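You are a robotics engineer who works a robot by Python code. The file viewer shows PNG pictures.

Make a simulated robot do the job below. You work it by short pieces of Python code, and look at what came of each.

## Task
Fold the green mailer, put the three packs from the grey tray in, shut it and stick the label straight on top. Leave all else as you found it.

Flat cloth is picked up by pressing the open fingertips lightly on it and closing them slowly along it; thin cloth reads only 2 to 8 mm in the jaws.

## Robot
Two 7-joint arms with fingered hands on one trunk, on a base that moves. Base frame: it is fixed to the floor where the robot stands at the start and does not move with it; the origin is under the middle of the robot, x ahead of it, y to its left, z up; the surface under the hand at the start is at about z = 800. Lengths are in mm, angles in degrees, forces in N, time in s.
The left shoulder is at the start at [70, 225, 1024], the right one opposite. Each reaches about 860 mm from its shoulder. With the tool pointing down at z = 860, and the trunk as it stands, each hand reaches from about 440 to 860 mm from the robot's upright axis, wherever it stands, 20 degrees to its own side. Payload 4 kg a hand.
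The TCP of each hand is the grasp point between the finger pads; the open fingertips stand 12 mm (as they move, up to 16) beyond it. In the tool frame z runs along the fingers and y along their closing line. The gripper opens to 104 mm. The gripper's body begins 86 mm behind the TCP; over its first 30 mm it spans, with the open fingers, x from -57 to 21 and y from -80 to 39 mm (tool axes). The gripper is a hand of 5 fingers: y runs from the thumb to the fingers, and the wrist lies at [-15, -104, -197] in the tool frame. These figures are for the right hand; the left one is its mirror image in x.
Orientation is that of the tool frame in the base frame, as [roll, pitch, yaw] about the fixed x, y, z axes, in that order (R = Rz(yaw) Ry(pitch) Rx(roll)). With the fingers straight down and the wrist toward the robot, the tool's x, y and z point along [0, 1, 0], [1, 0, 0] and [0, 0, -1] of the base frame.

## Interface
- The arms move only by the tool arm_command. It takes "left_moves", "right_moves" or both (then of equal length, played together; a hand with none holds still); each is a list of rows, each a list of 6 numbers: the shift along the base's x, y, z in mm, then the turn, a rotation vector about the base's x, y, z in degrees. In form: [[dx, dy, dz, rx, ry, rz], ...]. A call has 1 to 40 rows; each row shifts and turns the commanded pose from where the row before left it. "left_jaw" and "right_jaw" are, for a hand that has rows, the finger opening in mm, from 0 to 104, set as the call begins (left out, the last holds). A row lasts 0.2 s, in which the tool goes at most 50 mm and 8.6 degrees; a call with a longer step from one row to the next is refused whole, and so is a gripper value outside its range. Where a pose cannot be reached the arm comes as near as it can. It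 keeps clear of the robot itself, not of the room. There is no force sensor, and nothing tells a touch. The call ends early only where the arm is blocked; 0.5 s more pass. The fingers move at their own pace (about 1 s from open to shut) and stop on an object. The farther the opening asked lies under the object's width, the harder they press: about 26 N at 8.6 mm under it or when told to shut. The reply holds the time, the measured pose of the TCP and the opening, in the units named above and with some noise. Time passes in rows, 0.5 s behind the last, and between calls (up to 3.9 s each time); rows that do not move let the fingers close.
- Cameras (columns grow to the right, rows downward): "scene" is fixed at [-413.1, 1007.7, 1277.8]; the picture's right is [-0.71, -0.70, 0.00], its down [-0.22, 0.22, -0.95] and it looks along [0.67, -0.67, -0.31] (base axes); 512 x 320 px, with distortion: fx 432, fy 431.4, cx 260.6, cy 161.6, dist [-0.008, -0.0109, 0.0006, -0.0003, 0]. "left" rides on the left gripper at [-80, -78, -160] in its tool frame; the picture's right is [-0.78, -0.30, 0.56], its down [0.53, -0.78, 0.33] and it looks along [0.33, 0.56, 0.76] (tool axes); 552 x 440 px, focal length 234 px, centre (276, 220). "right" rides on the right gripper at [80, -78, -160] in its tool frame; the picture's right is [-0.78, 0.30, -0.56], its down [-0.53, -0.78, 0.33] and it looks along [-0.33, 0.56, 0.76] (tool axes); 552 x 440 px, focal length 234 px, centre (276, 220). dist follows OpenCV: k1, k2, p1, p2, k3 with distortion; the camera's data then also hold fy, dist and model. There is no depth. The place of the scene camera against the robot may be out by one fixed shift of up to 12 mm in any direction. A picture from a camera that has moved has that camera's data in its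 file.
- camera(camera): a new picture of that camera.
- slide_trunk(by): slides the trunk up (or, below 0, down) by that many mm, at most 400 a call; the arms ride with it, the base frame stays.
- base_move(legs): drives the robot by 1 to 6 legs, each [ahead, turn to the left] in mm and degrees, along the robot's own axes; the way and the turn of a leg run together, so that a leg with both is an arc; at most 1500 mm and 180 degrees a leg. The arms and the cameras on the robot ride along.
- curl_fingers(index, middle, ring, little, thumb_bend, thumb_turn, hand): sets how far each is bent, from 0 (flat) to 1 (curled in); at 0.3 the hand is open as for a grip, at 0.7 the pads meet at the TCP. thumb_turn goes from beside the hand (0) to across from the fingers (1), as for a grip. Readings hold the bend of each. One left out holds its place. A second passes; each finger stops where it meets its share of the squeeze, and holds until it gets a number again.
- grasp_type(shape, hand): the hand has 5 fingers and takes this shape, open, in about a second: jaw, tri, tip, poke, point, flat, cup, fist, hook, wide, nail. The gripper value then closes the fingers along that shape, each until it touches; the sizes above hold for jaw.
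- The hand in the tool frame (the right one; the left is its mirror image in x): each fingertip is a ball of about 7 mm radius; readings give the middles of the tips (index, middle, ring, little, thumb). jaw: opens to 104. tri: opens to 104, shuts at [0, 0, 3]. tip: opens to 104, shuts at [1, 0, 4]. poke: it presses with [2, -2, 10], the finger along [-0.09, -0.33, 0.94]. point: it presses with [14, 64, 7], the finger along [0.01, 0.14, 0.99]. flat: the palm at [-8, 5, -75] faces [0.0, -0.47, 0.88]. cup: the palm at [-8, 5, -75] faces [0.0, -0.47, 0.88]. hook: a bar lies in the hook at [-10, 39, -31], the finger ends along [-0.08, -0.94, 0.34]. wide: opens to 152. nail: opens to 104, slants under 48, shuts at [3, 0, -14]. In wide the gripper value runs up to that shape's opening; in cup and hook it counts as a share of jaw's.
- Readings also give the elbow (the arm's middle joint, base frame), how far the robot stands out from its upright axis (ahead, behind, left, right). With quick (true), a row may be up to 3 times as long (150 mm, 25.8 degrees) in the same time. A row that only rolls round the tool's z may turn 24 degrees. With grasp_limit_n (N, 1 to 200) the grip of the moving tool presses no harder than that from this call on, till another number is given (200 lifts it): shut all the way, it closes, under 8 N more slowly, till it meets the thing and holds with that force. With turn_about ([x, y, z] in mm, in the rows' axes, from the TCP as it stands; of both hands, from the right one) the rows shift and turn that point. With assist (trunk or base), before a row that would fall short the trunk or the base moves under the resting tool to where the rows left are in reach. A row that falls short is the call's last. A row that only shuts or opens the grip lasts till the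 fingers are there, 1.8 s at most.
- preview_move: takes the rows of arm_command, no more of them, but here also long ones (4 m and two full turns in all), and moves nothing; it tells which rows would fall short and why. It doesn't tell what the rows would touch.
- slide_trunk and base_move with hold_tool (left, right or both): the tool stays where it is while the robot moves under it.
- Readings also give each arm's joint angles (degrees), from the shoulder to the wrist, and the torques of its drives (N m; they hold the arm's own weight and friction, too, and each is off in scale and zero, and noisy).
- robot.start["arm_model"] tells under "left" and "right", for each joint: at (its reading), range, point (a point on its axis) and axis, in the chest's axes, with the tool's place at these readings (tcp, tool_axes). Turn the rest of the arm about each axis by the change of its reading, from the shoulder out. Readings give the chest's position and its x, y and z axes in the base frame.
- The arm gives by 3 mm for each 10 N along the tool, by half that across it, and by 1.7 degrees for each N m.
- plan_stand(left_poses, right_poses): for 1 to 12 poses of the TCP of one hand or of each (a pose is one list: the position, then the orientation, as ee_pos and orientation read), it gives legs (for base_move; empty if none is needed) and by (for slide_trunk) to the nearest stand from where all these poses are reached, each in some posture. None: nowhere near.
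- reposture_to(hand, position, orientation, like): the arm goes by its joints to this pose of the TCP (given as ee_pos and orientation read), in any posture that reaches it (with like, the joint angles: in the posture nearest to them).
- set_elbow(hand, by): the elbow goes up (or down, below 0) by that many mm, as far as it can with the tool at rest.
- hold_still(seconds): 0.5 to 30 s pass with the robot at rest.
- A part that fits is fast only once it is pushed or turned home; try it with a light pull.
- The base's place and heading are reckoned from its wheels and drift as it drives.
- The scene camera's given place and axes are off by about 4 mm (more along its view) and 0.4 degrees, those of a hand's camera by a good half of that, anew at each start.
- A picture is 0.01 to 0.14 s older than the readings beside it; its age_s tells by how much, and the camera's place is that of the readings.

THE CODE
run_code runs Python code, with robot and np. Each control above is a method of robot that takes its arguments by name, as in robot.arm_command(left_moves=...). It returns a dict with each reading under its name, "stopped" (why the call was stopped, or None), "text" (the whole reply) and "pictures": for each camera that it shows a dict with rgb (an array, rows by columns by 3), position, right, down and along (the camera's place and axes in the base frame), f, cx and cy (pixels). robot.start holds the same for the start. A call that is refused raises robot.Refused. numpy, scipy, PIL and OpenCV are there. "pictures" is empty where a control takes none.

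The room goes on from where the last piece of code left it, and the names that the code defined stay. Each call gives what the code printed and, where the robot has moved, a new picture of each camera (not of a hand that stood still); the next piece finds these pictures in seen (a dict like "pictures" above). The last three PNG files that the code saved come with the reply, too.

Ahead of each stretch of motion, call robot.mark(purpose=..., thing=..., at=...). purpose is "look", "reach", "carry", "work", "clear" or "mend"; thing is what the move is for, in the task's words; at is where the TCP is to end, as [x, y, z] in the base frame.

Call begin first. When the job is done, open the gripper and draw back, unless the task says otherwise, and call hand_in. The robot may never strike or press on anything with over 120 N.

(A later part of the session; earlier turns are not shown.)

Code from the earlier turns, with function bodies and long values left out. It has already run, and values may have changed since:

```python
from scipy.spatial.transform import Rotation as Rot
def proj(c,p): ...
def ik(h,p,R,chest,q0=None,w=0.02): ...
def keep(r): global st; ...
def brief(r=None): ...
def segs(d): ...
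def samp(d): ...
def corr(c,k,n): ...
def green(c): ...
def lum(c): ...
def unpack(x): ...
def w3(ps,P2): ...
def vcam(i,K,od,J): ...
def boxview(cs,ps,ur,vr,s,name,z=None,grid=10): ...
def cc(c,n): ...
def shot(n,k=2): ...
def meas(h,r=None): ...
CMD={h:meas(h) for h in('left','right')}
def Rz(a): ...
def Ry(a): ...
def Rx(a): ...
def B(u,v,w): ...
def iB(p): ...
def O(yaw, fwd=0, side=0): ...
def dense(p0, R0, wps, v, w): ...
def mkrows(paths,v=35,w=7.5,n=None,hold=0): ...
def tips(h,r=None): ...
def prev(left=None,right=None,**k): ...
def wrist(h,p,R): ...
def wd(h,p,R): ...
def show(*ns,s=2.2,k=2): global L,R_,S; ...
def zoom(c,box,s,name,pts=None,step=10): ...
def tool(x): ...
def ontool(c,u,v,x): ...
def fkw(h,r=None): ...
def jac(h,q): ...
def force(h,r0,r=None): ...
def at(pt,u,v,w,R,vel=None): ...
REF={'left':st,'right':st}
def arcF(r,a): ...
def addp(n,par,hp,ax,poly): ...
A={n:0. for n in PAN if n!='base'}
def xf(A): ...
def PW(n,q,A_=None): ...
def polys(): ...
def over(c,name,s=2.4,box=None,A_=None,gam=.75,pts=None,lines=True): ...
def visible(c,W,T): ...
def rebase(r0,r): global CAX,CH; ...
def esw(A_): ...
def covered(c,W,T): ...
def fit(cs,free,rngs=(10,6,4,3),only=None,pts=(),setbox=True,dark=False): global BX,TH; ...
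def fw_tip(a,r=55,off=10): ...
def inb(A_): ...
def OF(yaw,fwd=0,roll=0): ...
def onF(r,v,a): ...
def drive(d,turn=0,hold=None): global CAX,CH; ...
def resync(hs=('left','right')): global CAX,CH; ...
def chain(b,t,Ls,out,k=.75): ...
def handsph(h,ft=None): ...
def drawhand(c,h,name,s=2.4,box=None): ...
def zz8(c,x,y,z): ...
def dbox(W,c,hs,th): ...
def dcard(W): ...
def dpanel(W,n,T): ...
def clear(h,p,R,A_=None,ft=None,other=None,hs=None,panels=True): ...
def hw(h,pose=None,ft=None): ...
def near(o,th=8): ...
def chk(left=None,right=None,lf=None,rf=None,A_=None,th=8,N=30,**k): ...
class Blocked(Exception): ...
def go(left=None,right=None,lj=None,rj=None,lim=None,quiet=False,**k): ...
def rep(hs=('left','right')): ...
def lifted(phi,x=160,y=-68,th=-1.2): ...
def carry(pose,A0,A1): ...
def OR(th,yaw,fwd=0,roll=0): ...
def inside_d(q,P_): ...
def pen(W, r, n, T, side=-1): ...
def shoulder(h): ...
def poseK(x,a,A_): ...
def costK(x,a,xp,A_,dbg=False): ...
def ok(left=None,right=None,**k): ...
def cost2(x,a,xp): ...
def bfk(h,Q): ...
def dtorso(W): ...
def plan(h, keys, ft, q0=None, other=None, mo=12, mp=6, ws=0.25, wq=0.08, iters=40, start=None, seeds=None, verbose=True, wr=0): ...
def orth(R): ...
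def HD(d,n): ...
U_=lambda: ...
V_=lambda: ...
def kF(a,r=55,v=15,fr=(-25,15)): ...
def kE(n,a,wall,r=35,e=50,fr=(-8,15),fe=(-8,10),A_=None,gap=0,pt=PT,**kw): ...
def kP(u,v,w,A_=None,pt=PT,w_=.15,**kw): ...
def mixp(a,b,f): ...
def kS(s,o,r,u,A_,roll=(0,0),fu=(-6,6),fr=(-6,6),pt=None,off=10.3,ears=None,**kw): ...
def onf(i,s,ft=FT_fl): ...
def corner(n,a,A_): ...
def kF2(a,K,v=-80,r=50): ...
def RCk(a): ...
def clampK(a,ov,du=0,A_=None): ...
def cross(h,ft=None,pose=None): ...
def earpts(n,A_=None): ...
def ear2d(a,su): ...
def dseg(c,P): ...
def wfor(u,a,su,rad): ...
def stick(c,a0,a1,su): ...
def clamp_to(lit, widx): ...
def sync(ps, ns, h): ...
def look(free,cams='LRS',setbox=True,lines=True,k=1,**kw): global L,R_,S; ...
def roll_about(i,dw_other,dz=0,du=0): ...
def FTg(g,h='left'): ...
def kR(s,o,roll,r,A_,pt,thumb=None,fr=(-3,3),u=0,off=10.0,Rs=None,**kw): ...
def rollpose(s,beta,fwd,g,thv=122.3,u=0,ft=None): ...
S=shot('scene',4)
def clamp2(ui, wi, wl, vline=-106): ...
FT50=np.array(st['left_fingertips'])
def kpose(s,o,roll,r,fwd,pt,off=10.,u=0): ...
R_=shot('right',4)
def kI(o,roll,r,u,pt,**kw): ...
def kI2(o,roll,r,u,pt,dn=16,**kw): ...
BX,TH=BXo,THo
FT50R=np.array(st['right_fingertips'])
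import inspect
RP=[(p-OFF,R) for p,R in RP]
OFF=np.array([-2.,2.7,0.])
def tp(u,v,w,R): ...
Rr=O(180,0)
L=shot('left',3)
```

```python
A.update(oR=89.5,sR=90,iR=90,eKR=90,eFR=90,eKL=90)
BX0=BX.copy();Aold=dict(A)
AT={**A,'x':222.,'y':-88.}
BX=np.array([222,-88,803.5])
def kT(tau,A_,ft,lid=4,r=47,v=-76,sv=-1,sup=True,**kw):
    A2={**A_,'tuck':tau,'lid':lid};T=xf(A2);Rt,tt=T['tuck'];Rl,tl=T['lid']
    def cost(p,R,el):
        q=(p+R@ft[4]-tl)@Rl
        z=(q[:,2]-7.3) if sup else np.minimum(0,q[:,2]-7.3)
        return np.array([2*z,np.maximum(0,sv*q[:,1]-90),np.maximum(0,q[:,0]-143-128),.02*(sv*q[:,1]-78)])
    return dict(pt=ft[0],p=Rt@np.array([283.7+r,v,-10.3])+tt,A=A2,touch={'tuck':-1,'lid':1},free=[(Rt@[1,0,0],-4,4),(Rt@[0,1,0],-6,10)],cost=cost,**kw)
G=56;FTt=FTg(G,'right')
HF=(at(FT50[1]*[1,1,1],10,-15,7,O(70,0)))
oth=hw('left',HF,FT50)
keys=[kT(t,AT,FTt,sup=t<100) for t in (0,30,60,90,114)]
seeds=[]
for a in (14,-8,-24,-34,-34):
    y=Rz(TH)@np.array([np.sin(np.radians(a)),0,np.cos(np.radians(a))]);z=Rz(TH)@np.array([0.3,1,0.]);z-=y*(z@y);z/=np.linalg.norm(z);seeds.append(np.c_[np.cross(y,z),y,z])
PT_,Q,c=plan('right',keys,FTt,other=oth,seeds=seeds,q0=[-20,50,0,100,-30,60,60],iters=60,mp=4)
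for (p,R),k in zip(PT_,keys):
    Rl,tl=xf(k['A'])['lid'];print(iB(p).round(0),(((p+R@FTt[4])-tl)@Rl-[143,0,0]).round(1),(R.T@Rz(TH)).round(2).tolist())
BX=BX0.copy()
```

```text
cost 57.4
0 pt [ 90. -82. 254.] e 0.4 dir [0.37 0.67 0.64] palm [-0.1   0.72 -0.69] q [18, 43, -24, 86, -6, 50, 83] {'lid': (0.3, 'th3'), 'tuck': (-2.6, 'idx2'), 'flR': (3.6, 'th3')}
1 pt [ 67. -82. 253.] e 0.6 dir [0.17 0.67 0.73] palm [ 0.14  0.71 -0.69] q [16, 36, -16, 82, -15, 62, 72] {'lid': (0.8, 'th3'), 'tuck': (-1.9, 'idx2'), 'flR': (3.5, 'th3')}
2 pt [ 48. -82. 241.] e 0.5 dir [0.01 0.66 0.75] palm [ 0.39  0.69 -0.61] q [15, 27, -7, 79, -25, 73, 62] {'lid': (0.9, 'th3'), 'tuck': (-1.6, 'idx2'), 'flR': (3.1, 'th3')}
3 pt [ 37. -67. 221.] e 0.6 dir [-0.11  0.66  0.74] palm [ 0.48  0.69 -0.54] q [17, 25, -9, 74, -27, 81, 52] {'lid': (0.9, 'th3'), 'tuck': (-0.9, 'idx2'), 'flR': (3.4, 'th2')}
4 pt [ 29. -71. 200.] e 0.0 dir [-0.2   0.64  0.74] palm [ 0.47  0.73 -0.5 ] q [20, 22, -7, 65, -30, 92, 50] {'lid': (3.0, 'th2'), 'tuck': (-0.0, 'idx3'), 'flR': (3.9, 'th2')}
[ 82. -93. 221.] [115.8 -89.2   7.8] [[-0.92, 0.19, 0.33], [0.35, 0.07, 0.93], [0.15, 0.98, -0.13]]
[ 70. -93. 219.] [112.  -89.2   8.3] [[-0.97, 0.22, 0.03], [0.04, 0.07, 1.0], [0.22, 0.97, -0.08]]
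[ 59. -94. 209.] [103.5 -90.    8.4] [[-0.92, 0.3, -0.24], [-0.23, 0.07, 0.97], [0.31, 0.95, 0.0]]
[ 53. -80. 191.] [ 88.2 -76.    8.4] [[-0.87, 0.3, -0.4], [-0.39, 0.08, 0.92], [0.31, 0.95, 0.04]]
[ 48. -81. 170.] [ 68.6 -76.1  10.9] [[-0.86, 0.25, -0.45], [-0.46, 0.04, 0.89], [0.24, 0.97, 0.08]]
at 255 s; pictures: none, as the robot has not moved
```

```python
A.update(Aold);BX=BX0.copy();TH=A['th']
BT=np.array([222,-88,803.5]);dB=BT-BX
pl,Rl=CMD['left'];pr,Rr_=CMD['right']
RL=O(80,0)
offL=np.array([2.,-1.,0])
pL=BT+Rz(TH)@np.array([8,-8,7+3.8])-offL
lw=[(pl+[0,0,45],Rl),(pl+[12,-8,92],mixp((pl,Rl),(pl,RL),.12)[1]),(pL+[-8,2,100],mixp((pl,Rl),(pl,RL),.92)[1]),(pL+[0,0,45],RL),(pL+[0,0,6],RL),(pL+[0,0,-12],RL)]
ns=[2,2,9,2,2,3]
rw=[(pr+[0,0,8],Rr_),(pr+[0,0,9]+.03*dB,Rr_),(pr+[0,0,9]+dB,Rr_),(pr+[0,0,7]+dB,Rr_),(pr+[0,0,7.01]+dB,Rr_),(pr+[0,0,7.02]+dB,Rr_)]
lw=sync(lw,ns,'left');rw=sync(rw,ns,'right')
chk(left=lw[:2],lf=FT50,w=8.4)
sv_=dict(CMD);CMD['left']=lw[1][:2];CMD['right']=rw[-1][:2]
chk(left=lw[2:],lf=FT50,A_=AT,w=8.4);print(near(clear('right',*CMD['right'],AT),8))
CMD.update(sv_)
ok(left=lw,right=rw,w=8.4)
```

```text
chk left {'table': (-7.1, 'mid3', 0.0), 'base': (-8.6, 'idx3', 0.0), 'eFL': (6.3, 'th3', 0.53), 'oL': (-1.5, 'th1', 0.0), 'sL': (-1.3, 'th1', 0.0), 'iL': (4.8, 'th1', 0.0)}
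 chk left {'table': (-10.8, 'mid3', 1.0), 'base': (-9.0, 'idx3', 1.0), 'K': (3.6, 'ring1', 1.0), 'lid': (6.3, 'ring1', 0.77)}
{'eKR': (1.0, 'lit3'), 'eFR': (-0.5, 'th3'), 'oR': (-4.0, 'th3'), 'sR': (7.9, 'lit2'), 'iR': (-3.3, 'idx3')}
20 rows: ['every row is in reach']
at 255 s; pictures: scene
```

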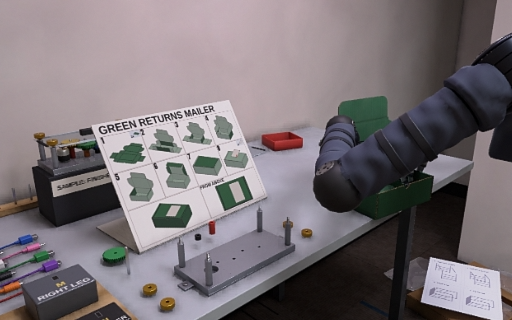

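```python
pL=BT+Rz(TH)@np.array([2,-8,7+3.8])-offL
lw=[(pl+[0,0,45],Rl),(pl+[12,-8,92],mixp((pl,Rl),(pl,RL),.12)[1]),(pL+[-8,2,100],mixp((pl,Rl),(pl,RL),.92)[1]),(pL+[0,0,35],RL)]
ns=[2,2,9,3]
rw=[(pr+[0,0,8],Rr_),(pr+[0,0,9]+.03*dB,Rr_),(pr+[0,0,9]+dB,Rr_),(pr+[0,0,7]+dB,Rr_)]
lw=sync(lw,ns,'left');rw=sync(rw,ns,'right')
ok(left=lw,right=rw,w=8.4)
robot.mark(purpose="carry",thing="green mailer",at=rw[-1][0].round(0).tolist())
go(left=lw,right=rw,w=8.4)
A.update(x=222.,y=-88.);BX=BT.copy()
look('x y th K lid',k=1,rngs=(16,10,6,4,3))
```

```text
16 rows: ['every row is in reach']
l t 258.2 tcp [ 96.7 -35.2  45.9] err [0.8 0.8 0.1] fk [ 1.7  1.5 -2.1] [ 0.1  0.1 -0.1] gap 53.0 idx [127.6 -46.6  42.1] mid [131.7 -30.2  41.8] th [ 63.4 -29.4  42.8] q [42, 6, -64, 97, 14, -83, 48] ('F', array([-0.2, -1.5,  5.2]))
r t 258.2 tcp [  86.8 -137.4   30.5] err [-1.3  4.   0.5] fk [0.3 3.8 0.9] [ 0.2 -0.2  0.1] gap 10.7 idx [  79.8 -125.    27.7] mid [  97.8 -125.1   28.2] th [  85.6 -143.2   29.9] q [39, 53, -53, 102, -93, 61, 134] ('F', array([-1. , -3.3,  1.4]))
fit {'x': (228.3, 0.1), 'y': (-86.1, 0.1), 'th': (-13.5, 0.1), 'K': (81.6, 0.8), 'lid': (4.1, 1.4)} [105, 128, 178] med 0.55
at 258 s; pictures: scene, right, left, l.png, r.png, s.png
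```

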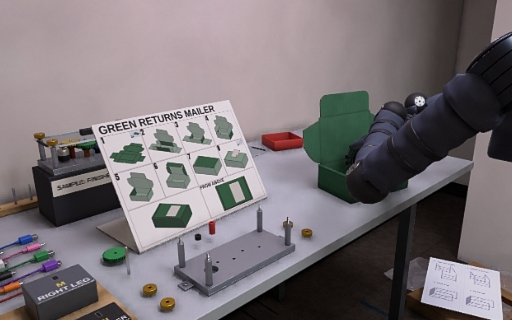

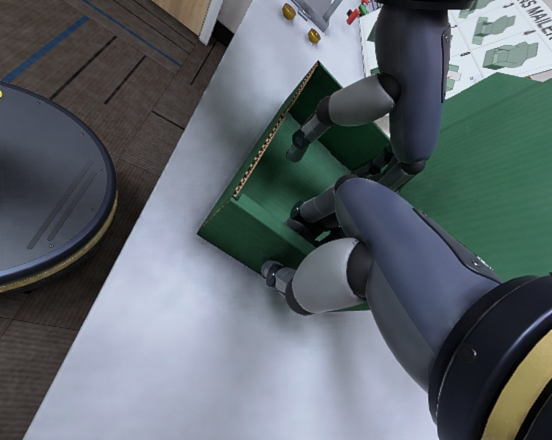

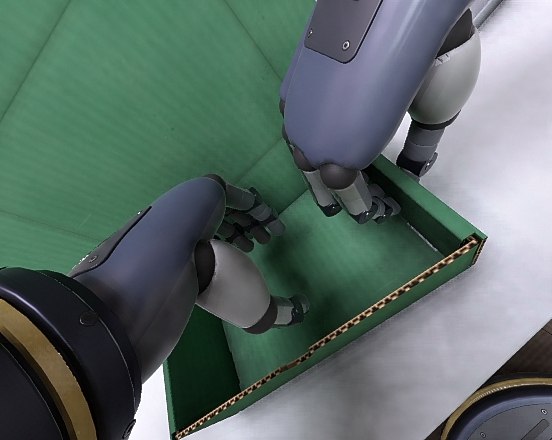

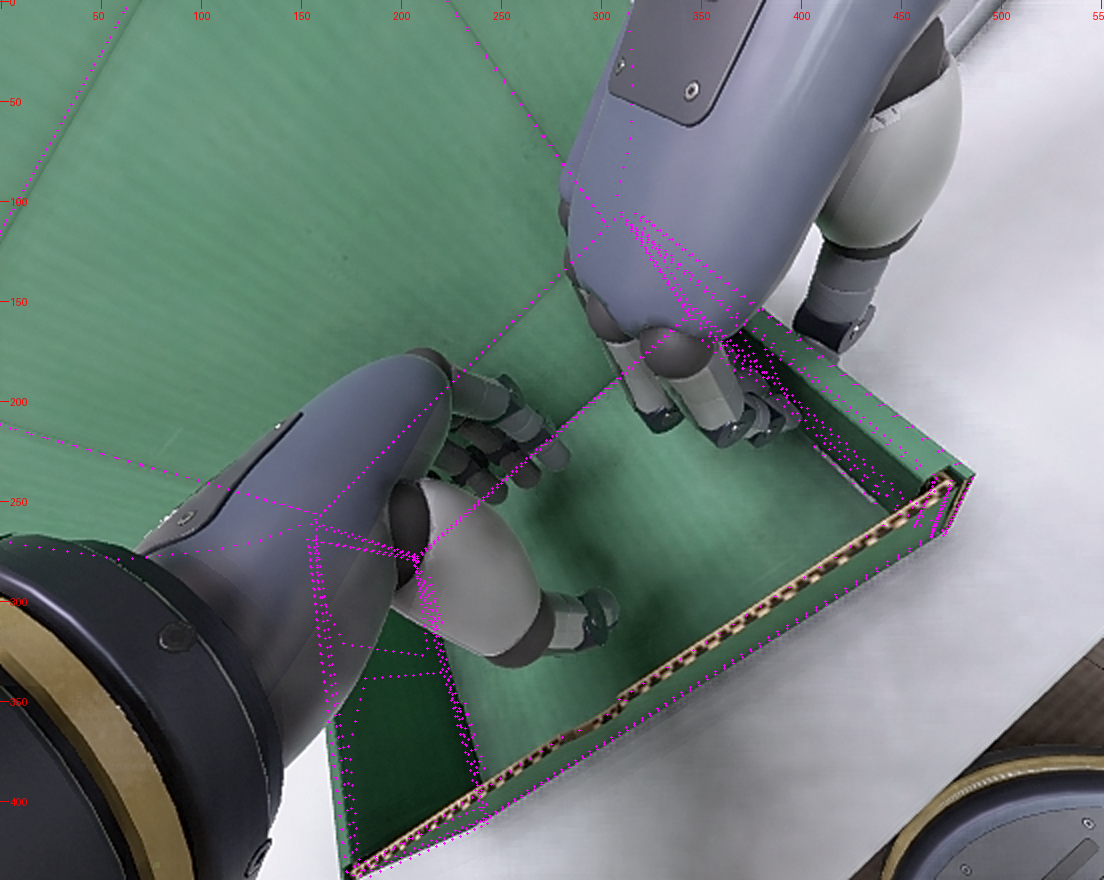

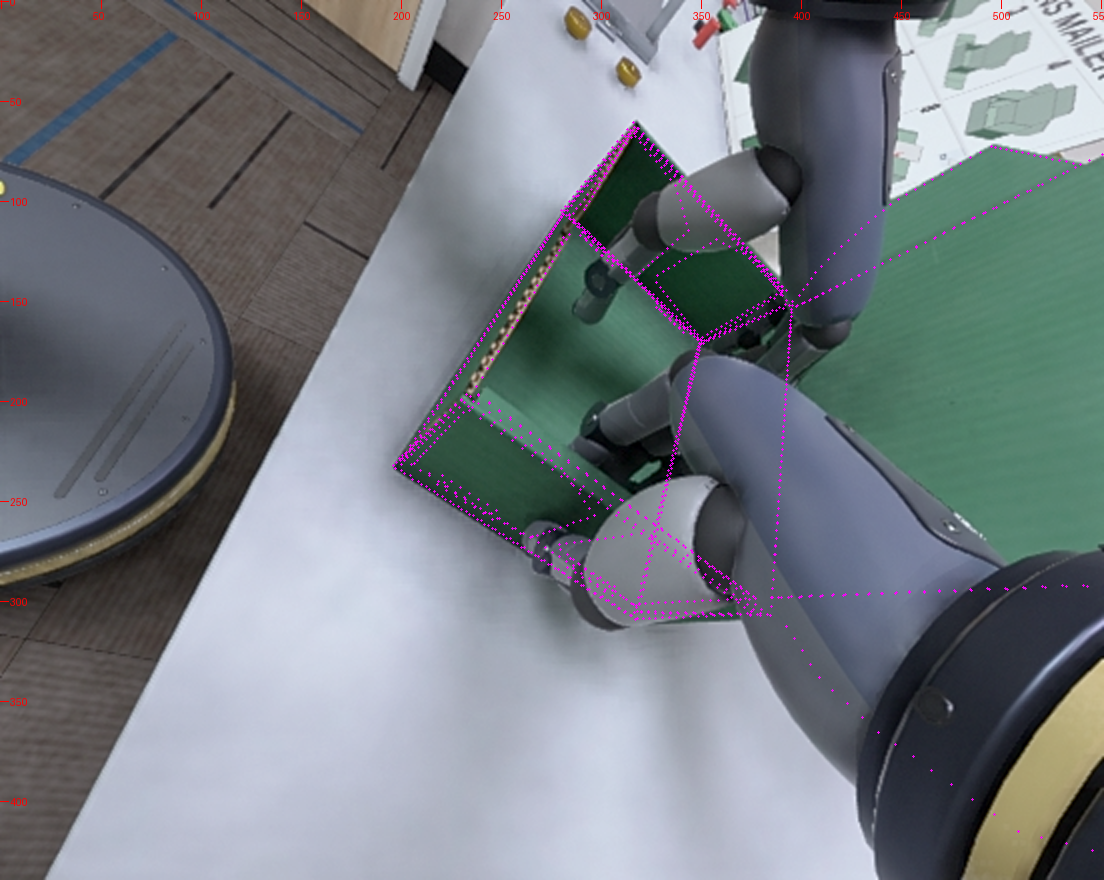

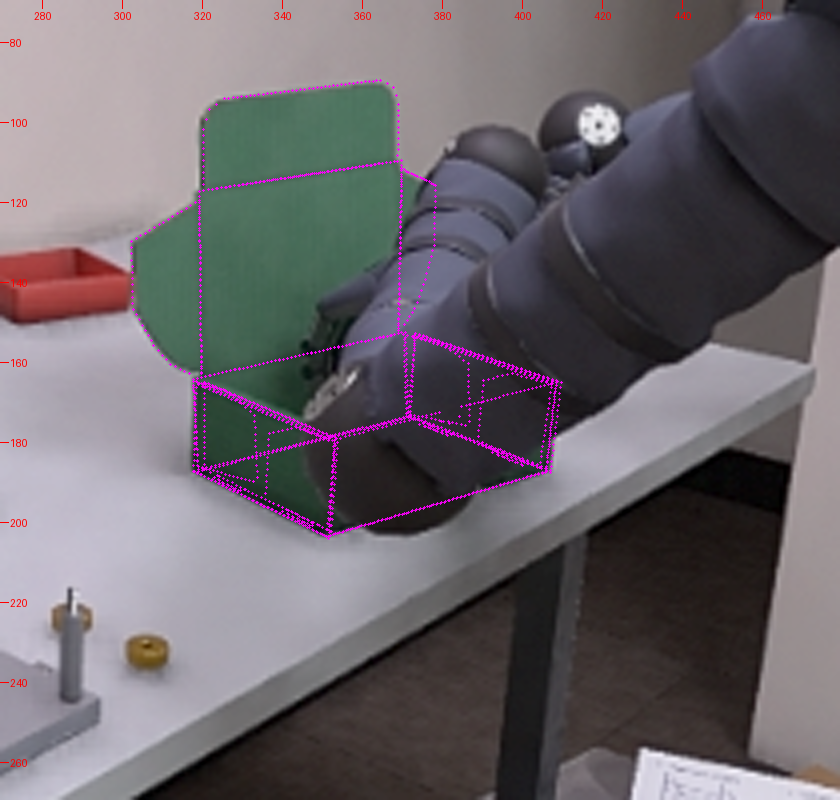

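```python
REF['left']=st
pL=B(2,-8,10.8)-np.array([1,1,0])
lw=[(pL+[0,0,4],RL,16),(pL+[0,0,-12],RL,6)]
robot.mark(purpose="reach",thing="floor of the green mailer",at=pL.round(0).tolist())
pr=CMD['right'][0]
go(left=lw,right=[(pr+Rz(TH)@np.array([0,6,2.]),Rr_)],rj=56,lim=200)
look('x y th K lid F flR',k=3,lines=True)
over(L,'z1.png',s=6,box=(340,150,500,280),lines=False,gam=.6)
```

```text
l t 260.5 tcp [ 4.3 -8.9 11.5] err [ 3.  -0.4 12.7] fk [ 4.8 -0.6 10.5] [-0.2 -0.1 -0.4] gap 52.9 idx [ 35.5 -19.5   7.9] mid [38.3 -2.6  7.1] th [-30.7  -3.2   8.6] q [41, 6, -66, 92, 13, -77, 48] ('F', array([  0.2,  -3.8, -22.7]))
r t 260.5 tcp [ -10.9 -107.9   32.2] err [-0.8  2.1  0.2] fk [ 0.9  2.4 -2.7] [-0.2 -0.3  0.1] gap 53.9 idx [-18.4 -73.3  28.6] mid [ -0.1 -73.7  28. ] th [  -9.3 -142.6   28.9] q [39, 52, -54, 102, -94, 61, 135] ('F', array([-1.6, -2.9,  5.4]))
fit {'x': (228.1, 0.1), 'y': (-86.4, 0.1), 'th': (-13.5, 0.1), 'K': (81.4, 0.6), 'lid': (4.3, 1.0), 'F': (87.5, 0.2), 'flR': (-33.0, 1.6)} [87, 147, 175] med 0.89
at 260 s; pictures: scene, right, left, r.png, s.png, z1.png
```

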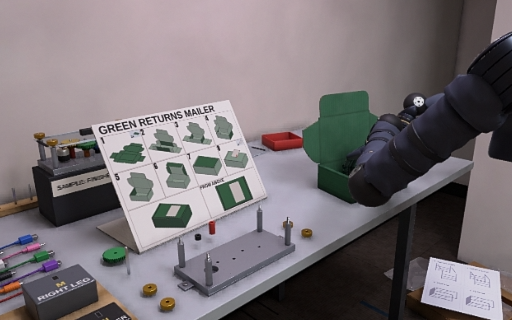

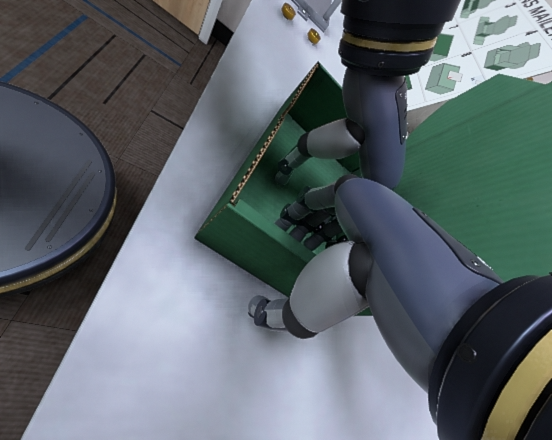

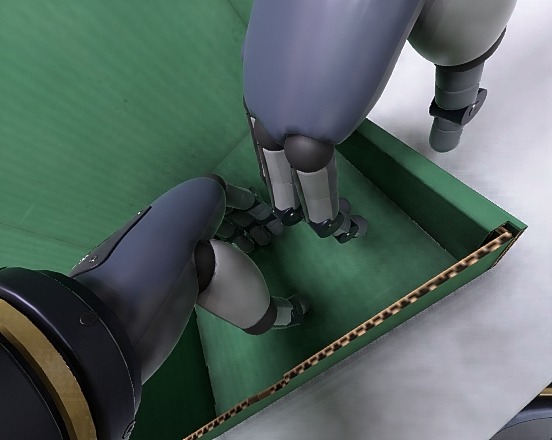

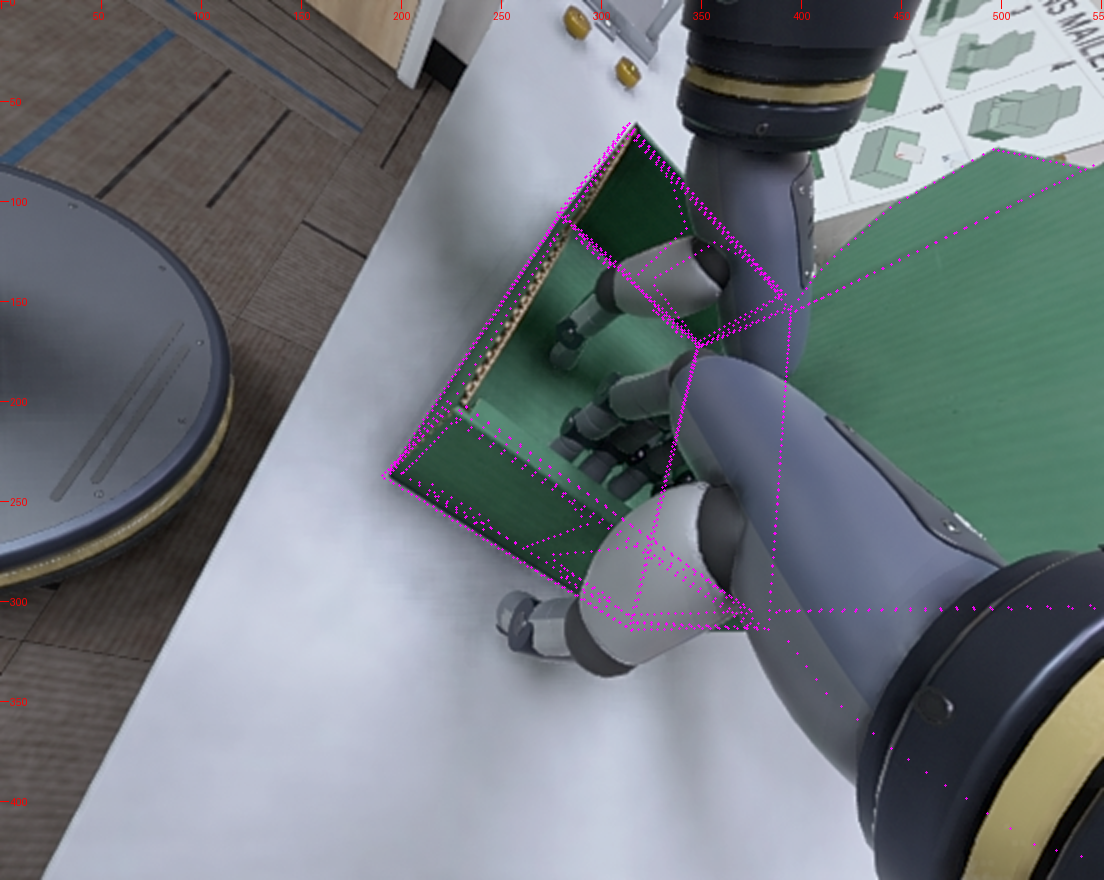

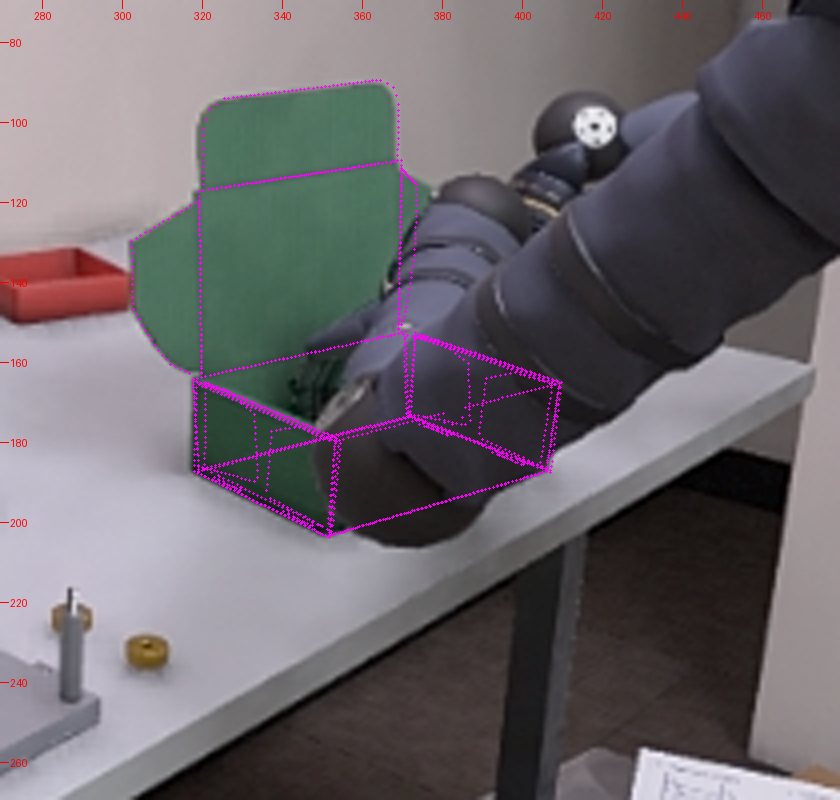

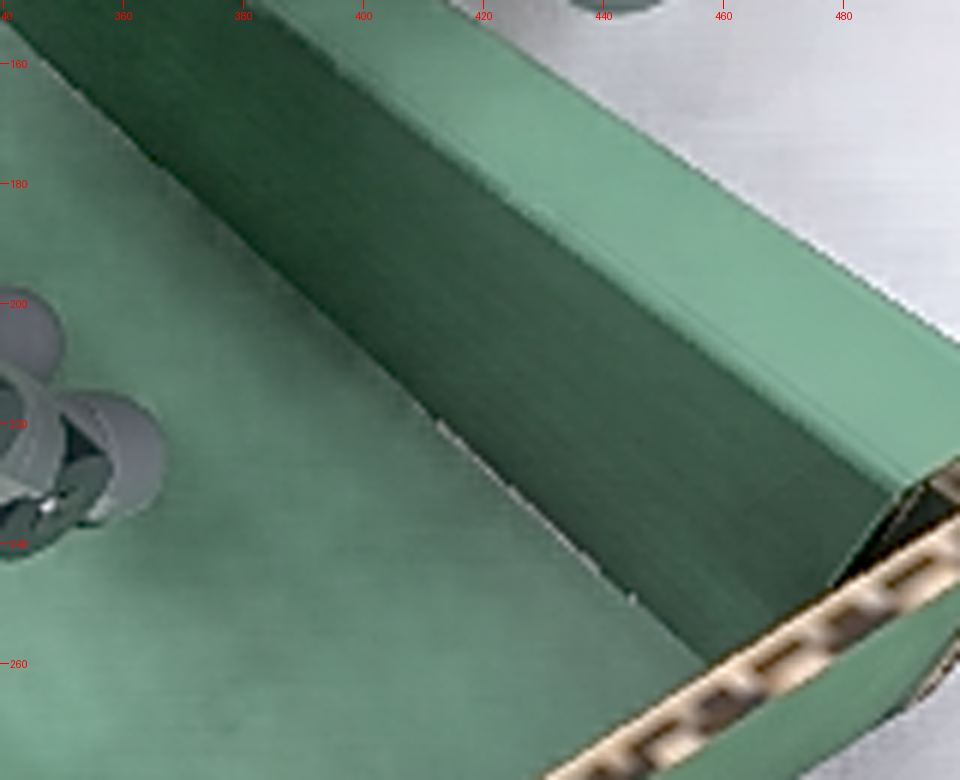

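```python
A.update(flR=-17,F=89,K=83.5,lid=1.5)
fit([L,R_,S],'x y th K lid F oR oL',dark=True)
over(R_,'z0.png',s=10,box=(270,95,360,185),lines=False,gam=.45)
over(L,'z1.png',s=5,box=(330,90,540,290),lines=True,gam=.6)
print(proj(R_,np.array([B(-49,105,0),B(-27,105,0),B(27,105,0),B(49,105,0)])))
```

```text
fit {'x': (228.4, 0.1), 'y': (-85.1, 0.2), 'th': (-13.6, 0.1), 'K': (81.4, 0.6), 'lid': (4.0, 1.0), 'F': (87.4, 0.2), 'oR': (88.0, 0.2), 'oL': (97.9, 0.4)} [92, 136, 174] med 0.55
[[290.61161034 119.93506195]
 [302.16870565 130.85056806]
 [328.58803433 155.80323447]
 [338.6267106  165.2846162 ]]
at 260 s; pictures: z0.png, z1.png
```

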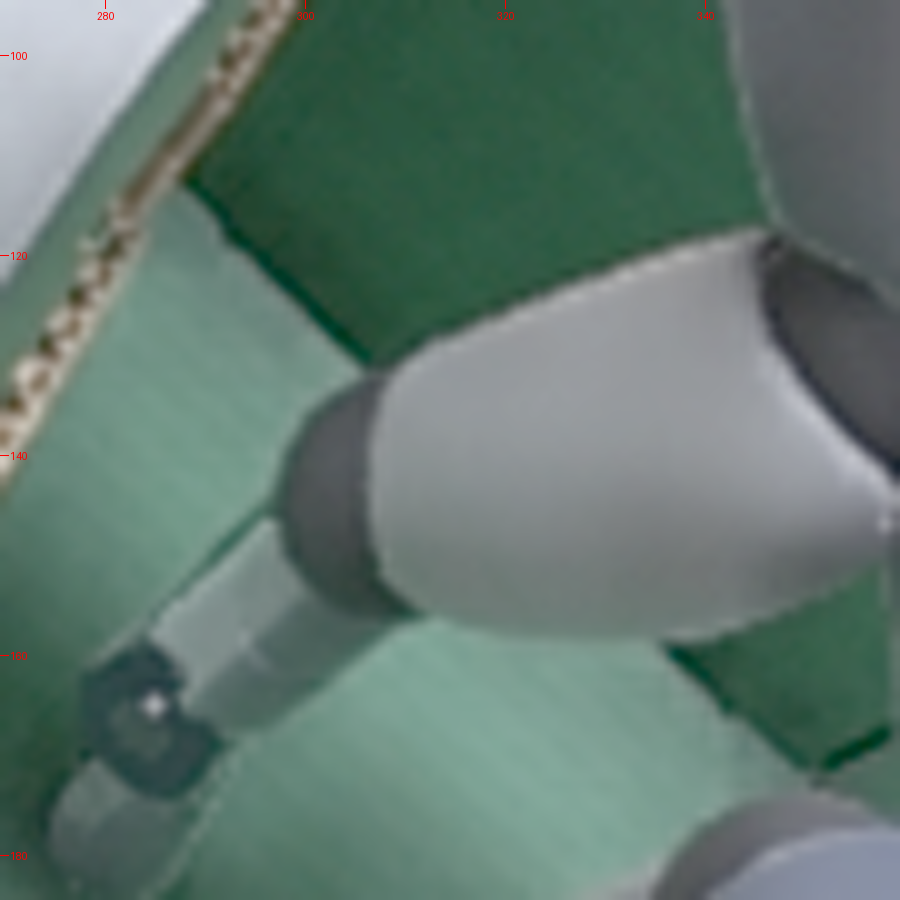

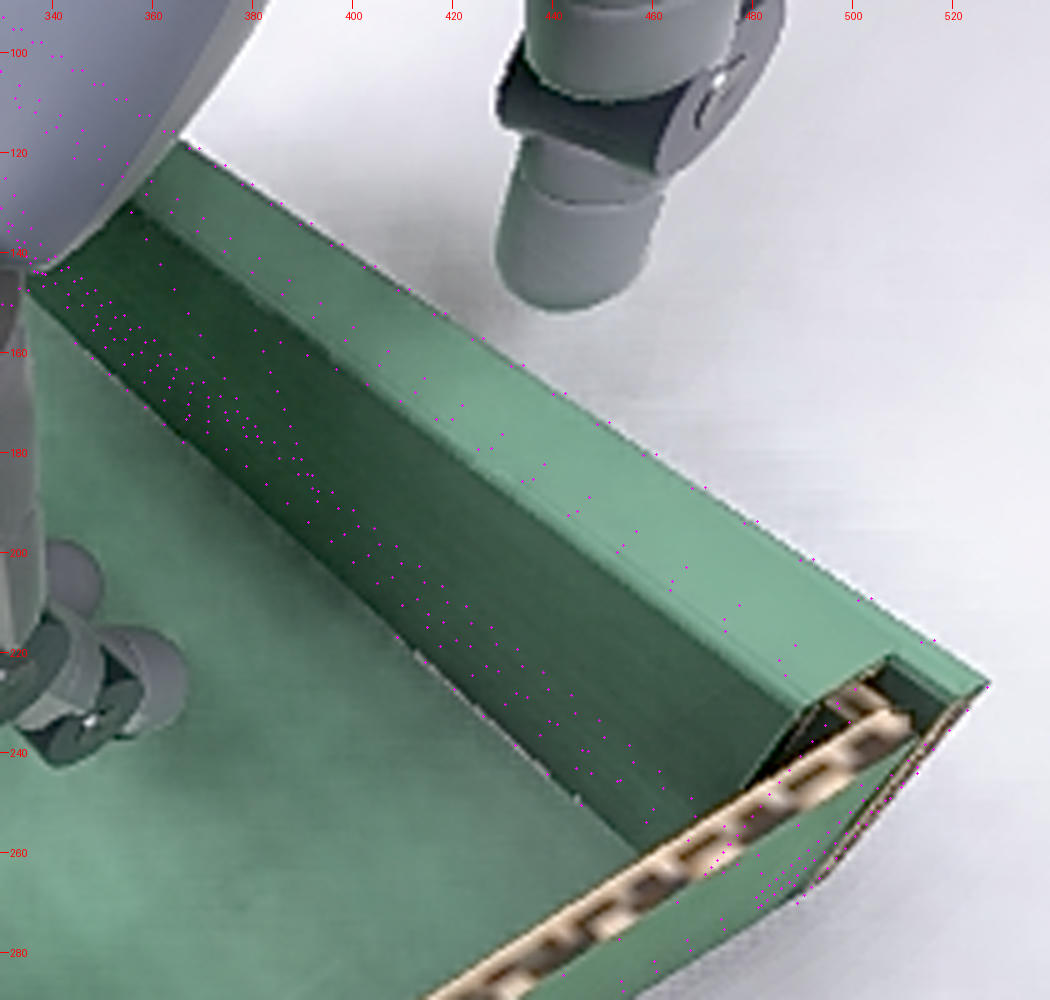

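```python
A.update(oL=89.2,oR=88.5)
L0=A['lid'];oth=hw('left',meas('left'))
keys=[kT(t,A,FTt,lid=L0+l,r=r_) for t,l,r_ in ((0,1,47),(30,3,47),(60,3,47),(85,3,46),(106,3,44))]
PT_,Q,c=plan('right',keys,FTt,other=oth,seeds=seeds,q0=[18,43,-24,86,-6,50,83],iters=60,mp=4)
for (p,R),k in zip(PT_,keys):
    Rl,tl=xf(k['A'])['lid'];print(iB(p).round(0),(((p+R@FTt[4])-tl)@Rl-[143,0,0]).round(1),(R.T@Rz(TH)).round(2).tolist())
p1,R1=PT_[0]
Rv=lambda a:Rot.from_rotvec(V_()*np.radians(a)).as_matrix()
Ra=Rv(18)@R1
pr,Rc=CMD['right']
w1=(pr+Rz(TH)@np.array([-4,-4,62.]),mixp((pr,Rc),(p1,Ra),.08)[1])
w2=(B(30,-165,185),mixp((pr,Rc),(p1,Ra),.62)[1])
w3=(p1+Rz(TH)@np.array([-3,-62,3.]),Ra)
w4=(p1+Rz(TH)@np.array([0,-4,0.]),Rv(14)@R1)
rw=[w1,w2,w3,w4]
chk(right=rw,rf=FTt,w=8.4,N=60);ok(right=rw,w=8.4)
for k in (w3,w4):print(near(clear('right',*k,ft=FTt),14))
```

```text
cost 90.6
0 pt [103. -82. 257.] e 0.5 dir [0.4  0.55 0.73] palm [-0.13  0.82 -0.56] q [17, 36, -22, 82, -1, 52, 81] {'lid': (0.3, 'th3'), 'tuck': (-2.6, 'idx2')}
1 pt [ 70. -83. 260.] e 0.7 dir [0.12 0.54 0.83] palm [ 0.17  0.81 -0.56] q [19, 32, -19, 76, -6, 68, 64] {'lid': (0.6, 'th3'), 'tuck': (-2.6, 'idx3')}
2 pt [ 48. -83. 245.] e 0.7 dir [-0.09  0.51  0.85] palm [ 0.39  0.81 -0.45] q [21, 27, -17, 69, -10, 81, 49] {'lid': (1.0, 'th3'), 'tuck': (-3.0, 'idx3'), 'flR': (3.2, 'th2')}
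3 pt [ 39. -79. 226.] e 0.5 dir [-0.21  0.54  0.82] palm [ 0.44  0.8  -0.41] q [25, 28, -21, 62, -12, 90, 43] {'lid': (0.4, 'th2'), 'tuck': (-2.1, 'idx2'), 'flR': (2.0, 'th2')}
4 pt [ 38. -66. 208.] e 0.5 dir [-0.21  0.61  0.76] palm [ 0.45  0.76 -0.48] q [25, 27, -21, 62, -17, 88, 43] {'lid': (0.1, 'th2'), 'tuck': (-0.7, 'idx2'), 'flR': (3.3, 'th2')}
[ 94. -88. 223.] [119.8 -77.7   7.8] [[-0.91, 0.13, 0.4], [0.39, -0.09, 0.91], [0.16, 0.99, 0.03]]
[ 74. -88. 224.] [119.1 -78.3   8.1] [[-0.98, 0.21, 0.01], [-0.01, -0.09, 1.0], [0.21, 0.97, 0.09]]
[ 63. -88. 212.] [109.3 -77.6   8.5] [[-0.92, 0.29, -0.27], [-0.31, -0.11, 0.94], [0.25, 0.95, 0.19]]
[ 57. -86. 195.] [ 94.3 -75.9   9. ] [[-0.87, 0.27, -0.4], [-0.44, -0.09, 0.9], [0.21, 0.96, 0.19]]
[ 57. -75. 178.] [ 77.1 -68.    8.7] [[-0.87, 0.24, -0.43], [-0.45, -0.0, 0.89], [0.21, 0.97, 0.11]]
 chk right {'tuck': (3.8, 'idx3', 1.0), 'hand': (20.2, 'ring1', 0.02)}
15 rows: ['every row is in reach']
{}
{'lid': (10.2, 'th3'), 'tuck': (3.8, 'idx3')}
at 260 s; pictures: scene
```

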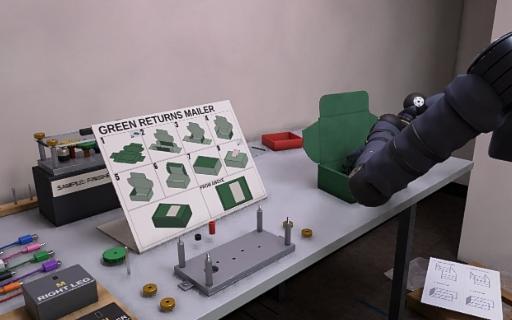

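```python
OFF=np.array([-1.,2.3,0.])
w3=(p1+Rz(TH)@np.array([1,-45,3.])-OFF,Rv(19)@R1)
rw=[w1,w2,w3];chk(right=rw,rf=FTt,w=8.4,N=60);ok(right=rw,w=8.4)
robot.mark(purpose="reach",thing="tuck flap of the mailer's lid",at=p1.round(0).tolist())
go(right=rw,w=8.4)
look('x y th K lid flR',k=1)
```

```text
chk right {'hand': (20.2, 'ring1', 0.02)}
13 rows: ['every row is in reach']
r t 264.3 tcp [  94.7 -132.2  224.6] err [-1.1  2.7 -0.9] fk [ 0.6  2.3 -1.9] [-0.  -0.1  0. ] gap 53.8 idx [ 114.  -130.9  254.4] mid [ 126.7 -132.5  241.3] th [  72.1 -126.   198.6] q [8, 38, -10, 91, -13, 39, 109] ('F', array([-8.4, -1.5,  2. ]))
fit {'x': (227.3, 0.1), 'y': (-85.2, 0.1), 'th': (-13.4, 0.1), 'K': (84.2, 0.4), 'lid': (-1.1, 0.5), 'flR': (-19.8, 1.1)} [113, 99, 161] med 0.54
at 264 s; pictures: scene, right, l.png, r.png, s.png
```

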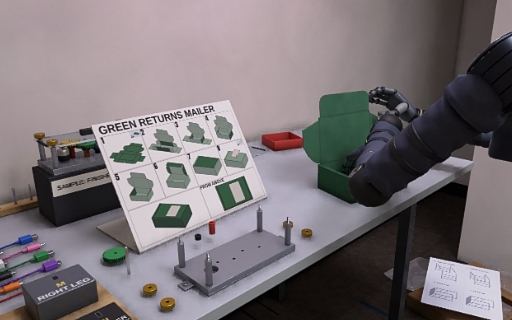

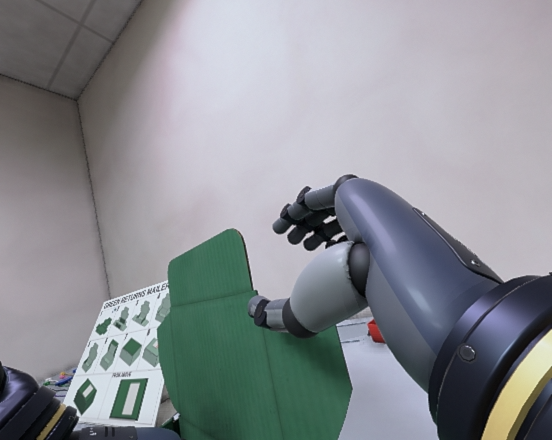

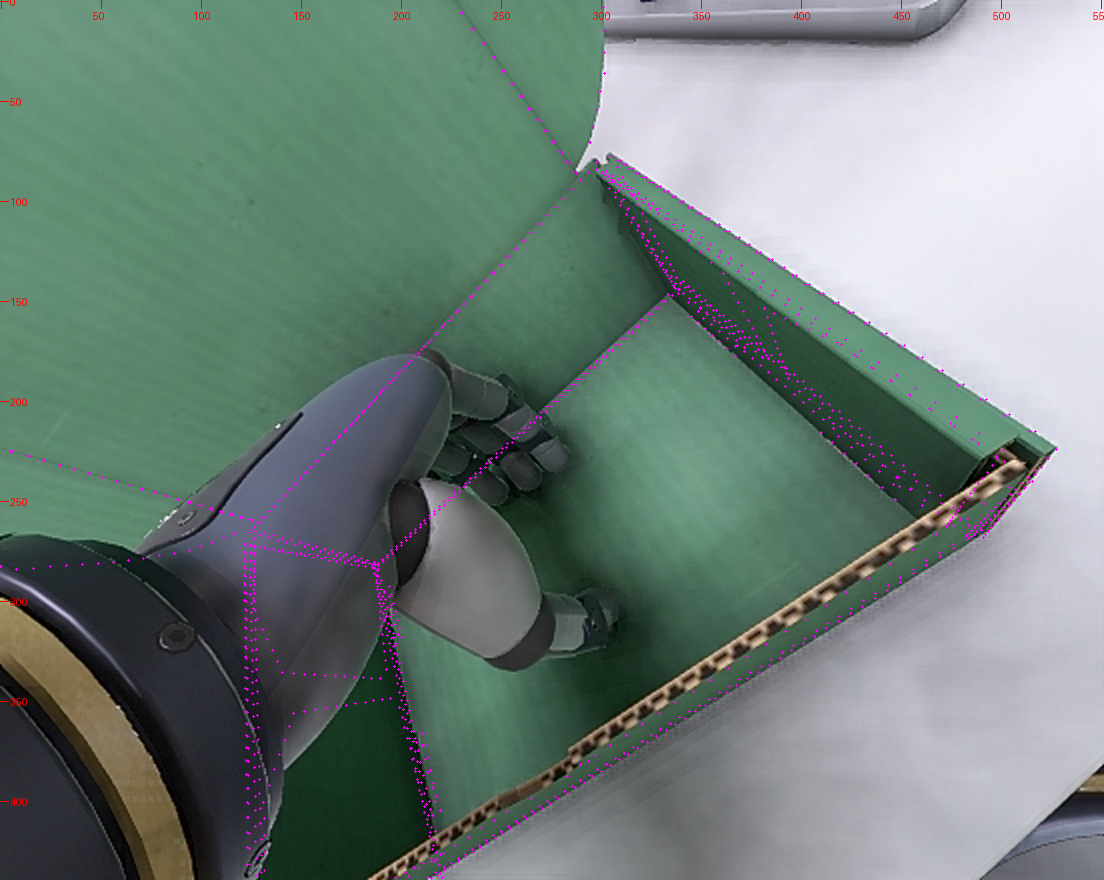

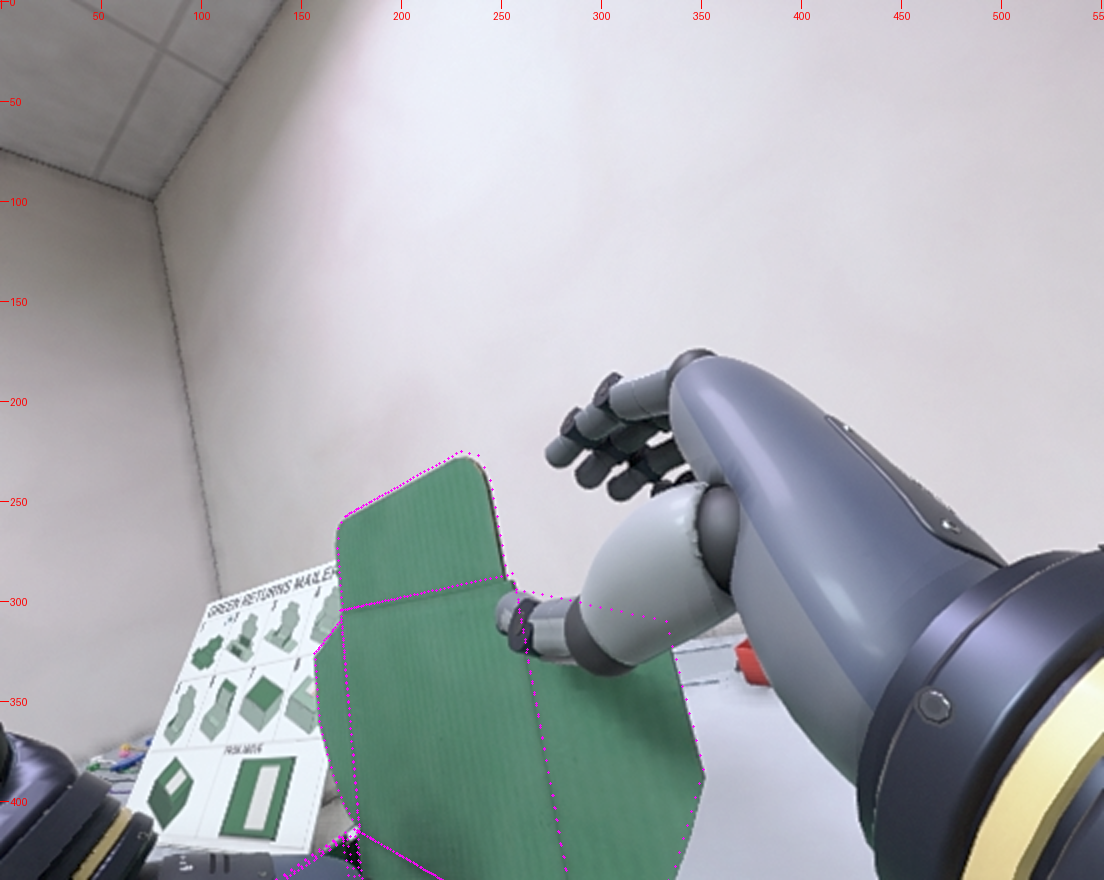

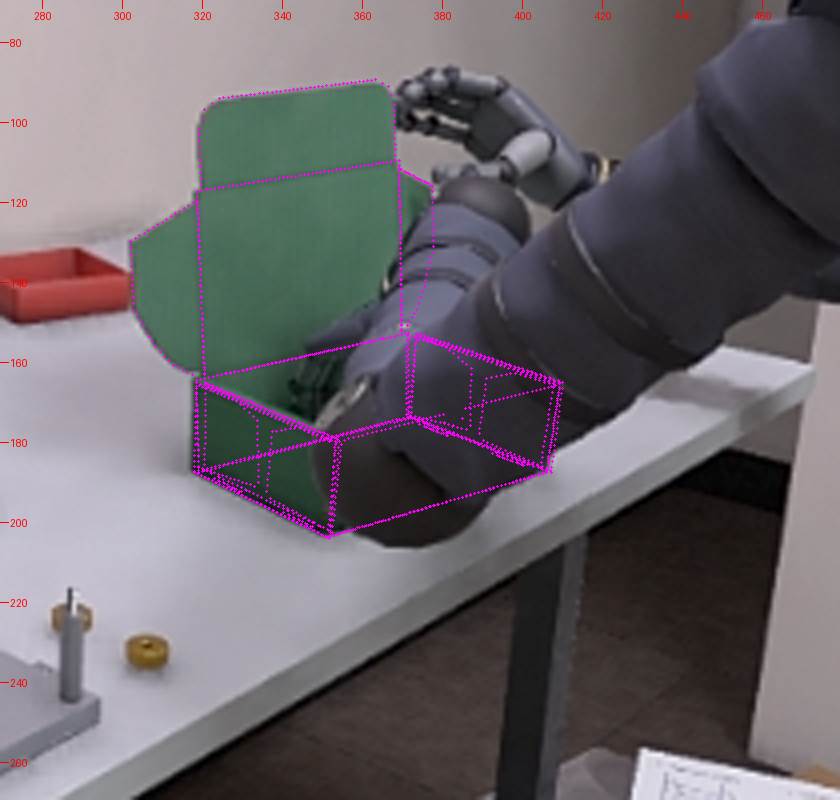

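```python
L0=A['lid']
keys=[kT(t,A,FTt,lid=L0+l,r=r_) for t,l,r_ in ((0,2,45),(30,4,45),(60,4,45),(85,4,44),(106,4,42))]
PT_,Q,c=plan('right',keys,FTt,other=oth,seeds=[k[1] for k in PT_],q0=Q[0],iters=60,mp=4)
pr,Rc=CMD['right']
e1=(pr+Rz(TH)@np.array([6,18,-1.]),Rc);e2=(pr+Rz(TH)@np.array([6,43,-2.]),Rc)
chk(right=[e1,e2],rf=FTt,th=14)
TW=[(p-OFF,R) for p,R in PT_]
for k in [e2]+TW:print(iB(k[0]).round(0))
ok(right=[e1,e2]+TW,v=12,w=6)
```

```text
cost 70.1
0 pt [105. -82. 258.] e 0.4 dir [0.41 0.53 0.74] palm [-0.15  0.84 -0.52] q [18, 35, -22, 81, 0, 52, 82] {'lid': (0.3, 'th3'), 'tuck': (-2.4, 'idx2')}
1 pt [ 76. -82. 252.] e 0.9 dir [0.18 0.52 0.84] palm [ 0.07  0.84 -0.54] q [19, 31, -20, 74, -4, 68, 68] {'lid': (0.8, 'th3'), 'tuck': (-2.5, 'idx2')}
2 pt [ 57. -82. 241.] e 0.8 dir [-0.02  0.49  0.87] palm [ 0.25  0.85 -0.47] q [22, 28, -21, 66, -6, 81, 56] {'lid': (0.9, 'th3'), 'tuck': (-2.9, 'idx2'), 'flR': (3.4, 'th2')}
3 pt [ 48. -79. 226.] e 0.6 dir [-0.08  0.55  0.83] palm [ 0.36  0.79 -0.49] q [21, 28, -19, 66, -12, 83, 50] {'lid': (1.1, 'th3'), 'tuck': (-2.4, 'idx2'), 'flR': (3.2, 'th2')}
4 pt [ 44. -68. 211.] e 0.4 dir [-0.12  0.6   0.79] palm [ 0.4   0.75 -0.52] q [22, 28, -20, 66, -15, 83, 47] {'lid': (0.9, 'th3'), 'tuck': (-0.0, 'idx2'), 'flR': (3.8, 'th2')}
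 chk right {'lid': (5.5, 'th3', 0.77), 'tuck': (11.3, 'th3', 0.6), 'flR': (5.6, 'th3', 0.53)}
[103. -91. 224.]
[ 96. -88. 224.]
[ 79. -88. 215.]
[ 69. -88. 206.]
[ 63. -87. 193.]
[ 61. -79. 179.]
16 rows: ['every row is in reach']
at 264 s; pictures: scene
```

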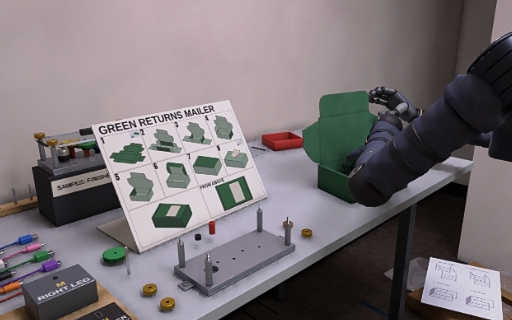

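```python
e1=(pr+Rz(TH)@np.array([4,18,-1.]),Rc,20);e2=(pr+Rz(TH)@np.array([4,42,-2.]),Rc,20)
robot.mark(purpose="work",thing="tuck flap of the mailer's lid",at=TW[-1][0].round(0).tolist())
go(right=[e1,e2]+TW[:3],v=12,w=6.5)
A.update(tuck=58,lid=L0+5)
look('tuck lid K',k=1,rngs=(16,10,6,4,3));rep(['left'])
```

```text
r t 267.0 tcp [ 65.4 -86.7 210.5] err [-3.   1.6  4. ] fk [-0.8  1.7  0.2] [0.5 0.2 0.1] gap 56.6 idx [ 54.7 -87.5 247.3] mid [ 72.4 -90.7 245.7] th [ 70.3 -76.9 177.7] q [20, 19, -6, 66, -21, 83, 66] ('F', array([-0.9,  6.1, -1.7]))
fit {'tuck': (51.0, 0.7), 'lid': (3.5, 0.8), 'K': (84.4, 0.5)} [110, 81, 153] med 0.5
l t 267.0 tcp [  4.7 -10.2  11. ] err [ 2.1 -1.  12.2] fk [ 4.7 -0.2  9.4] [-0.1 -0.1 -0.5] gap 51.2 idx [ 35.9 -20.9   7.4] mid [40.1 -4.6  7.5] th [-27.3  -6.4   8.9] q [41, 6, -66, 92, 14, -77, 47] ('F', array([  0.8,  -4.2, -22.5]))
at 268 s; pictures: scene, right, l.png, r.png, s.png
```

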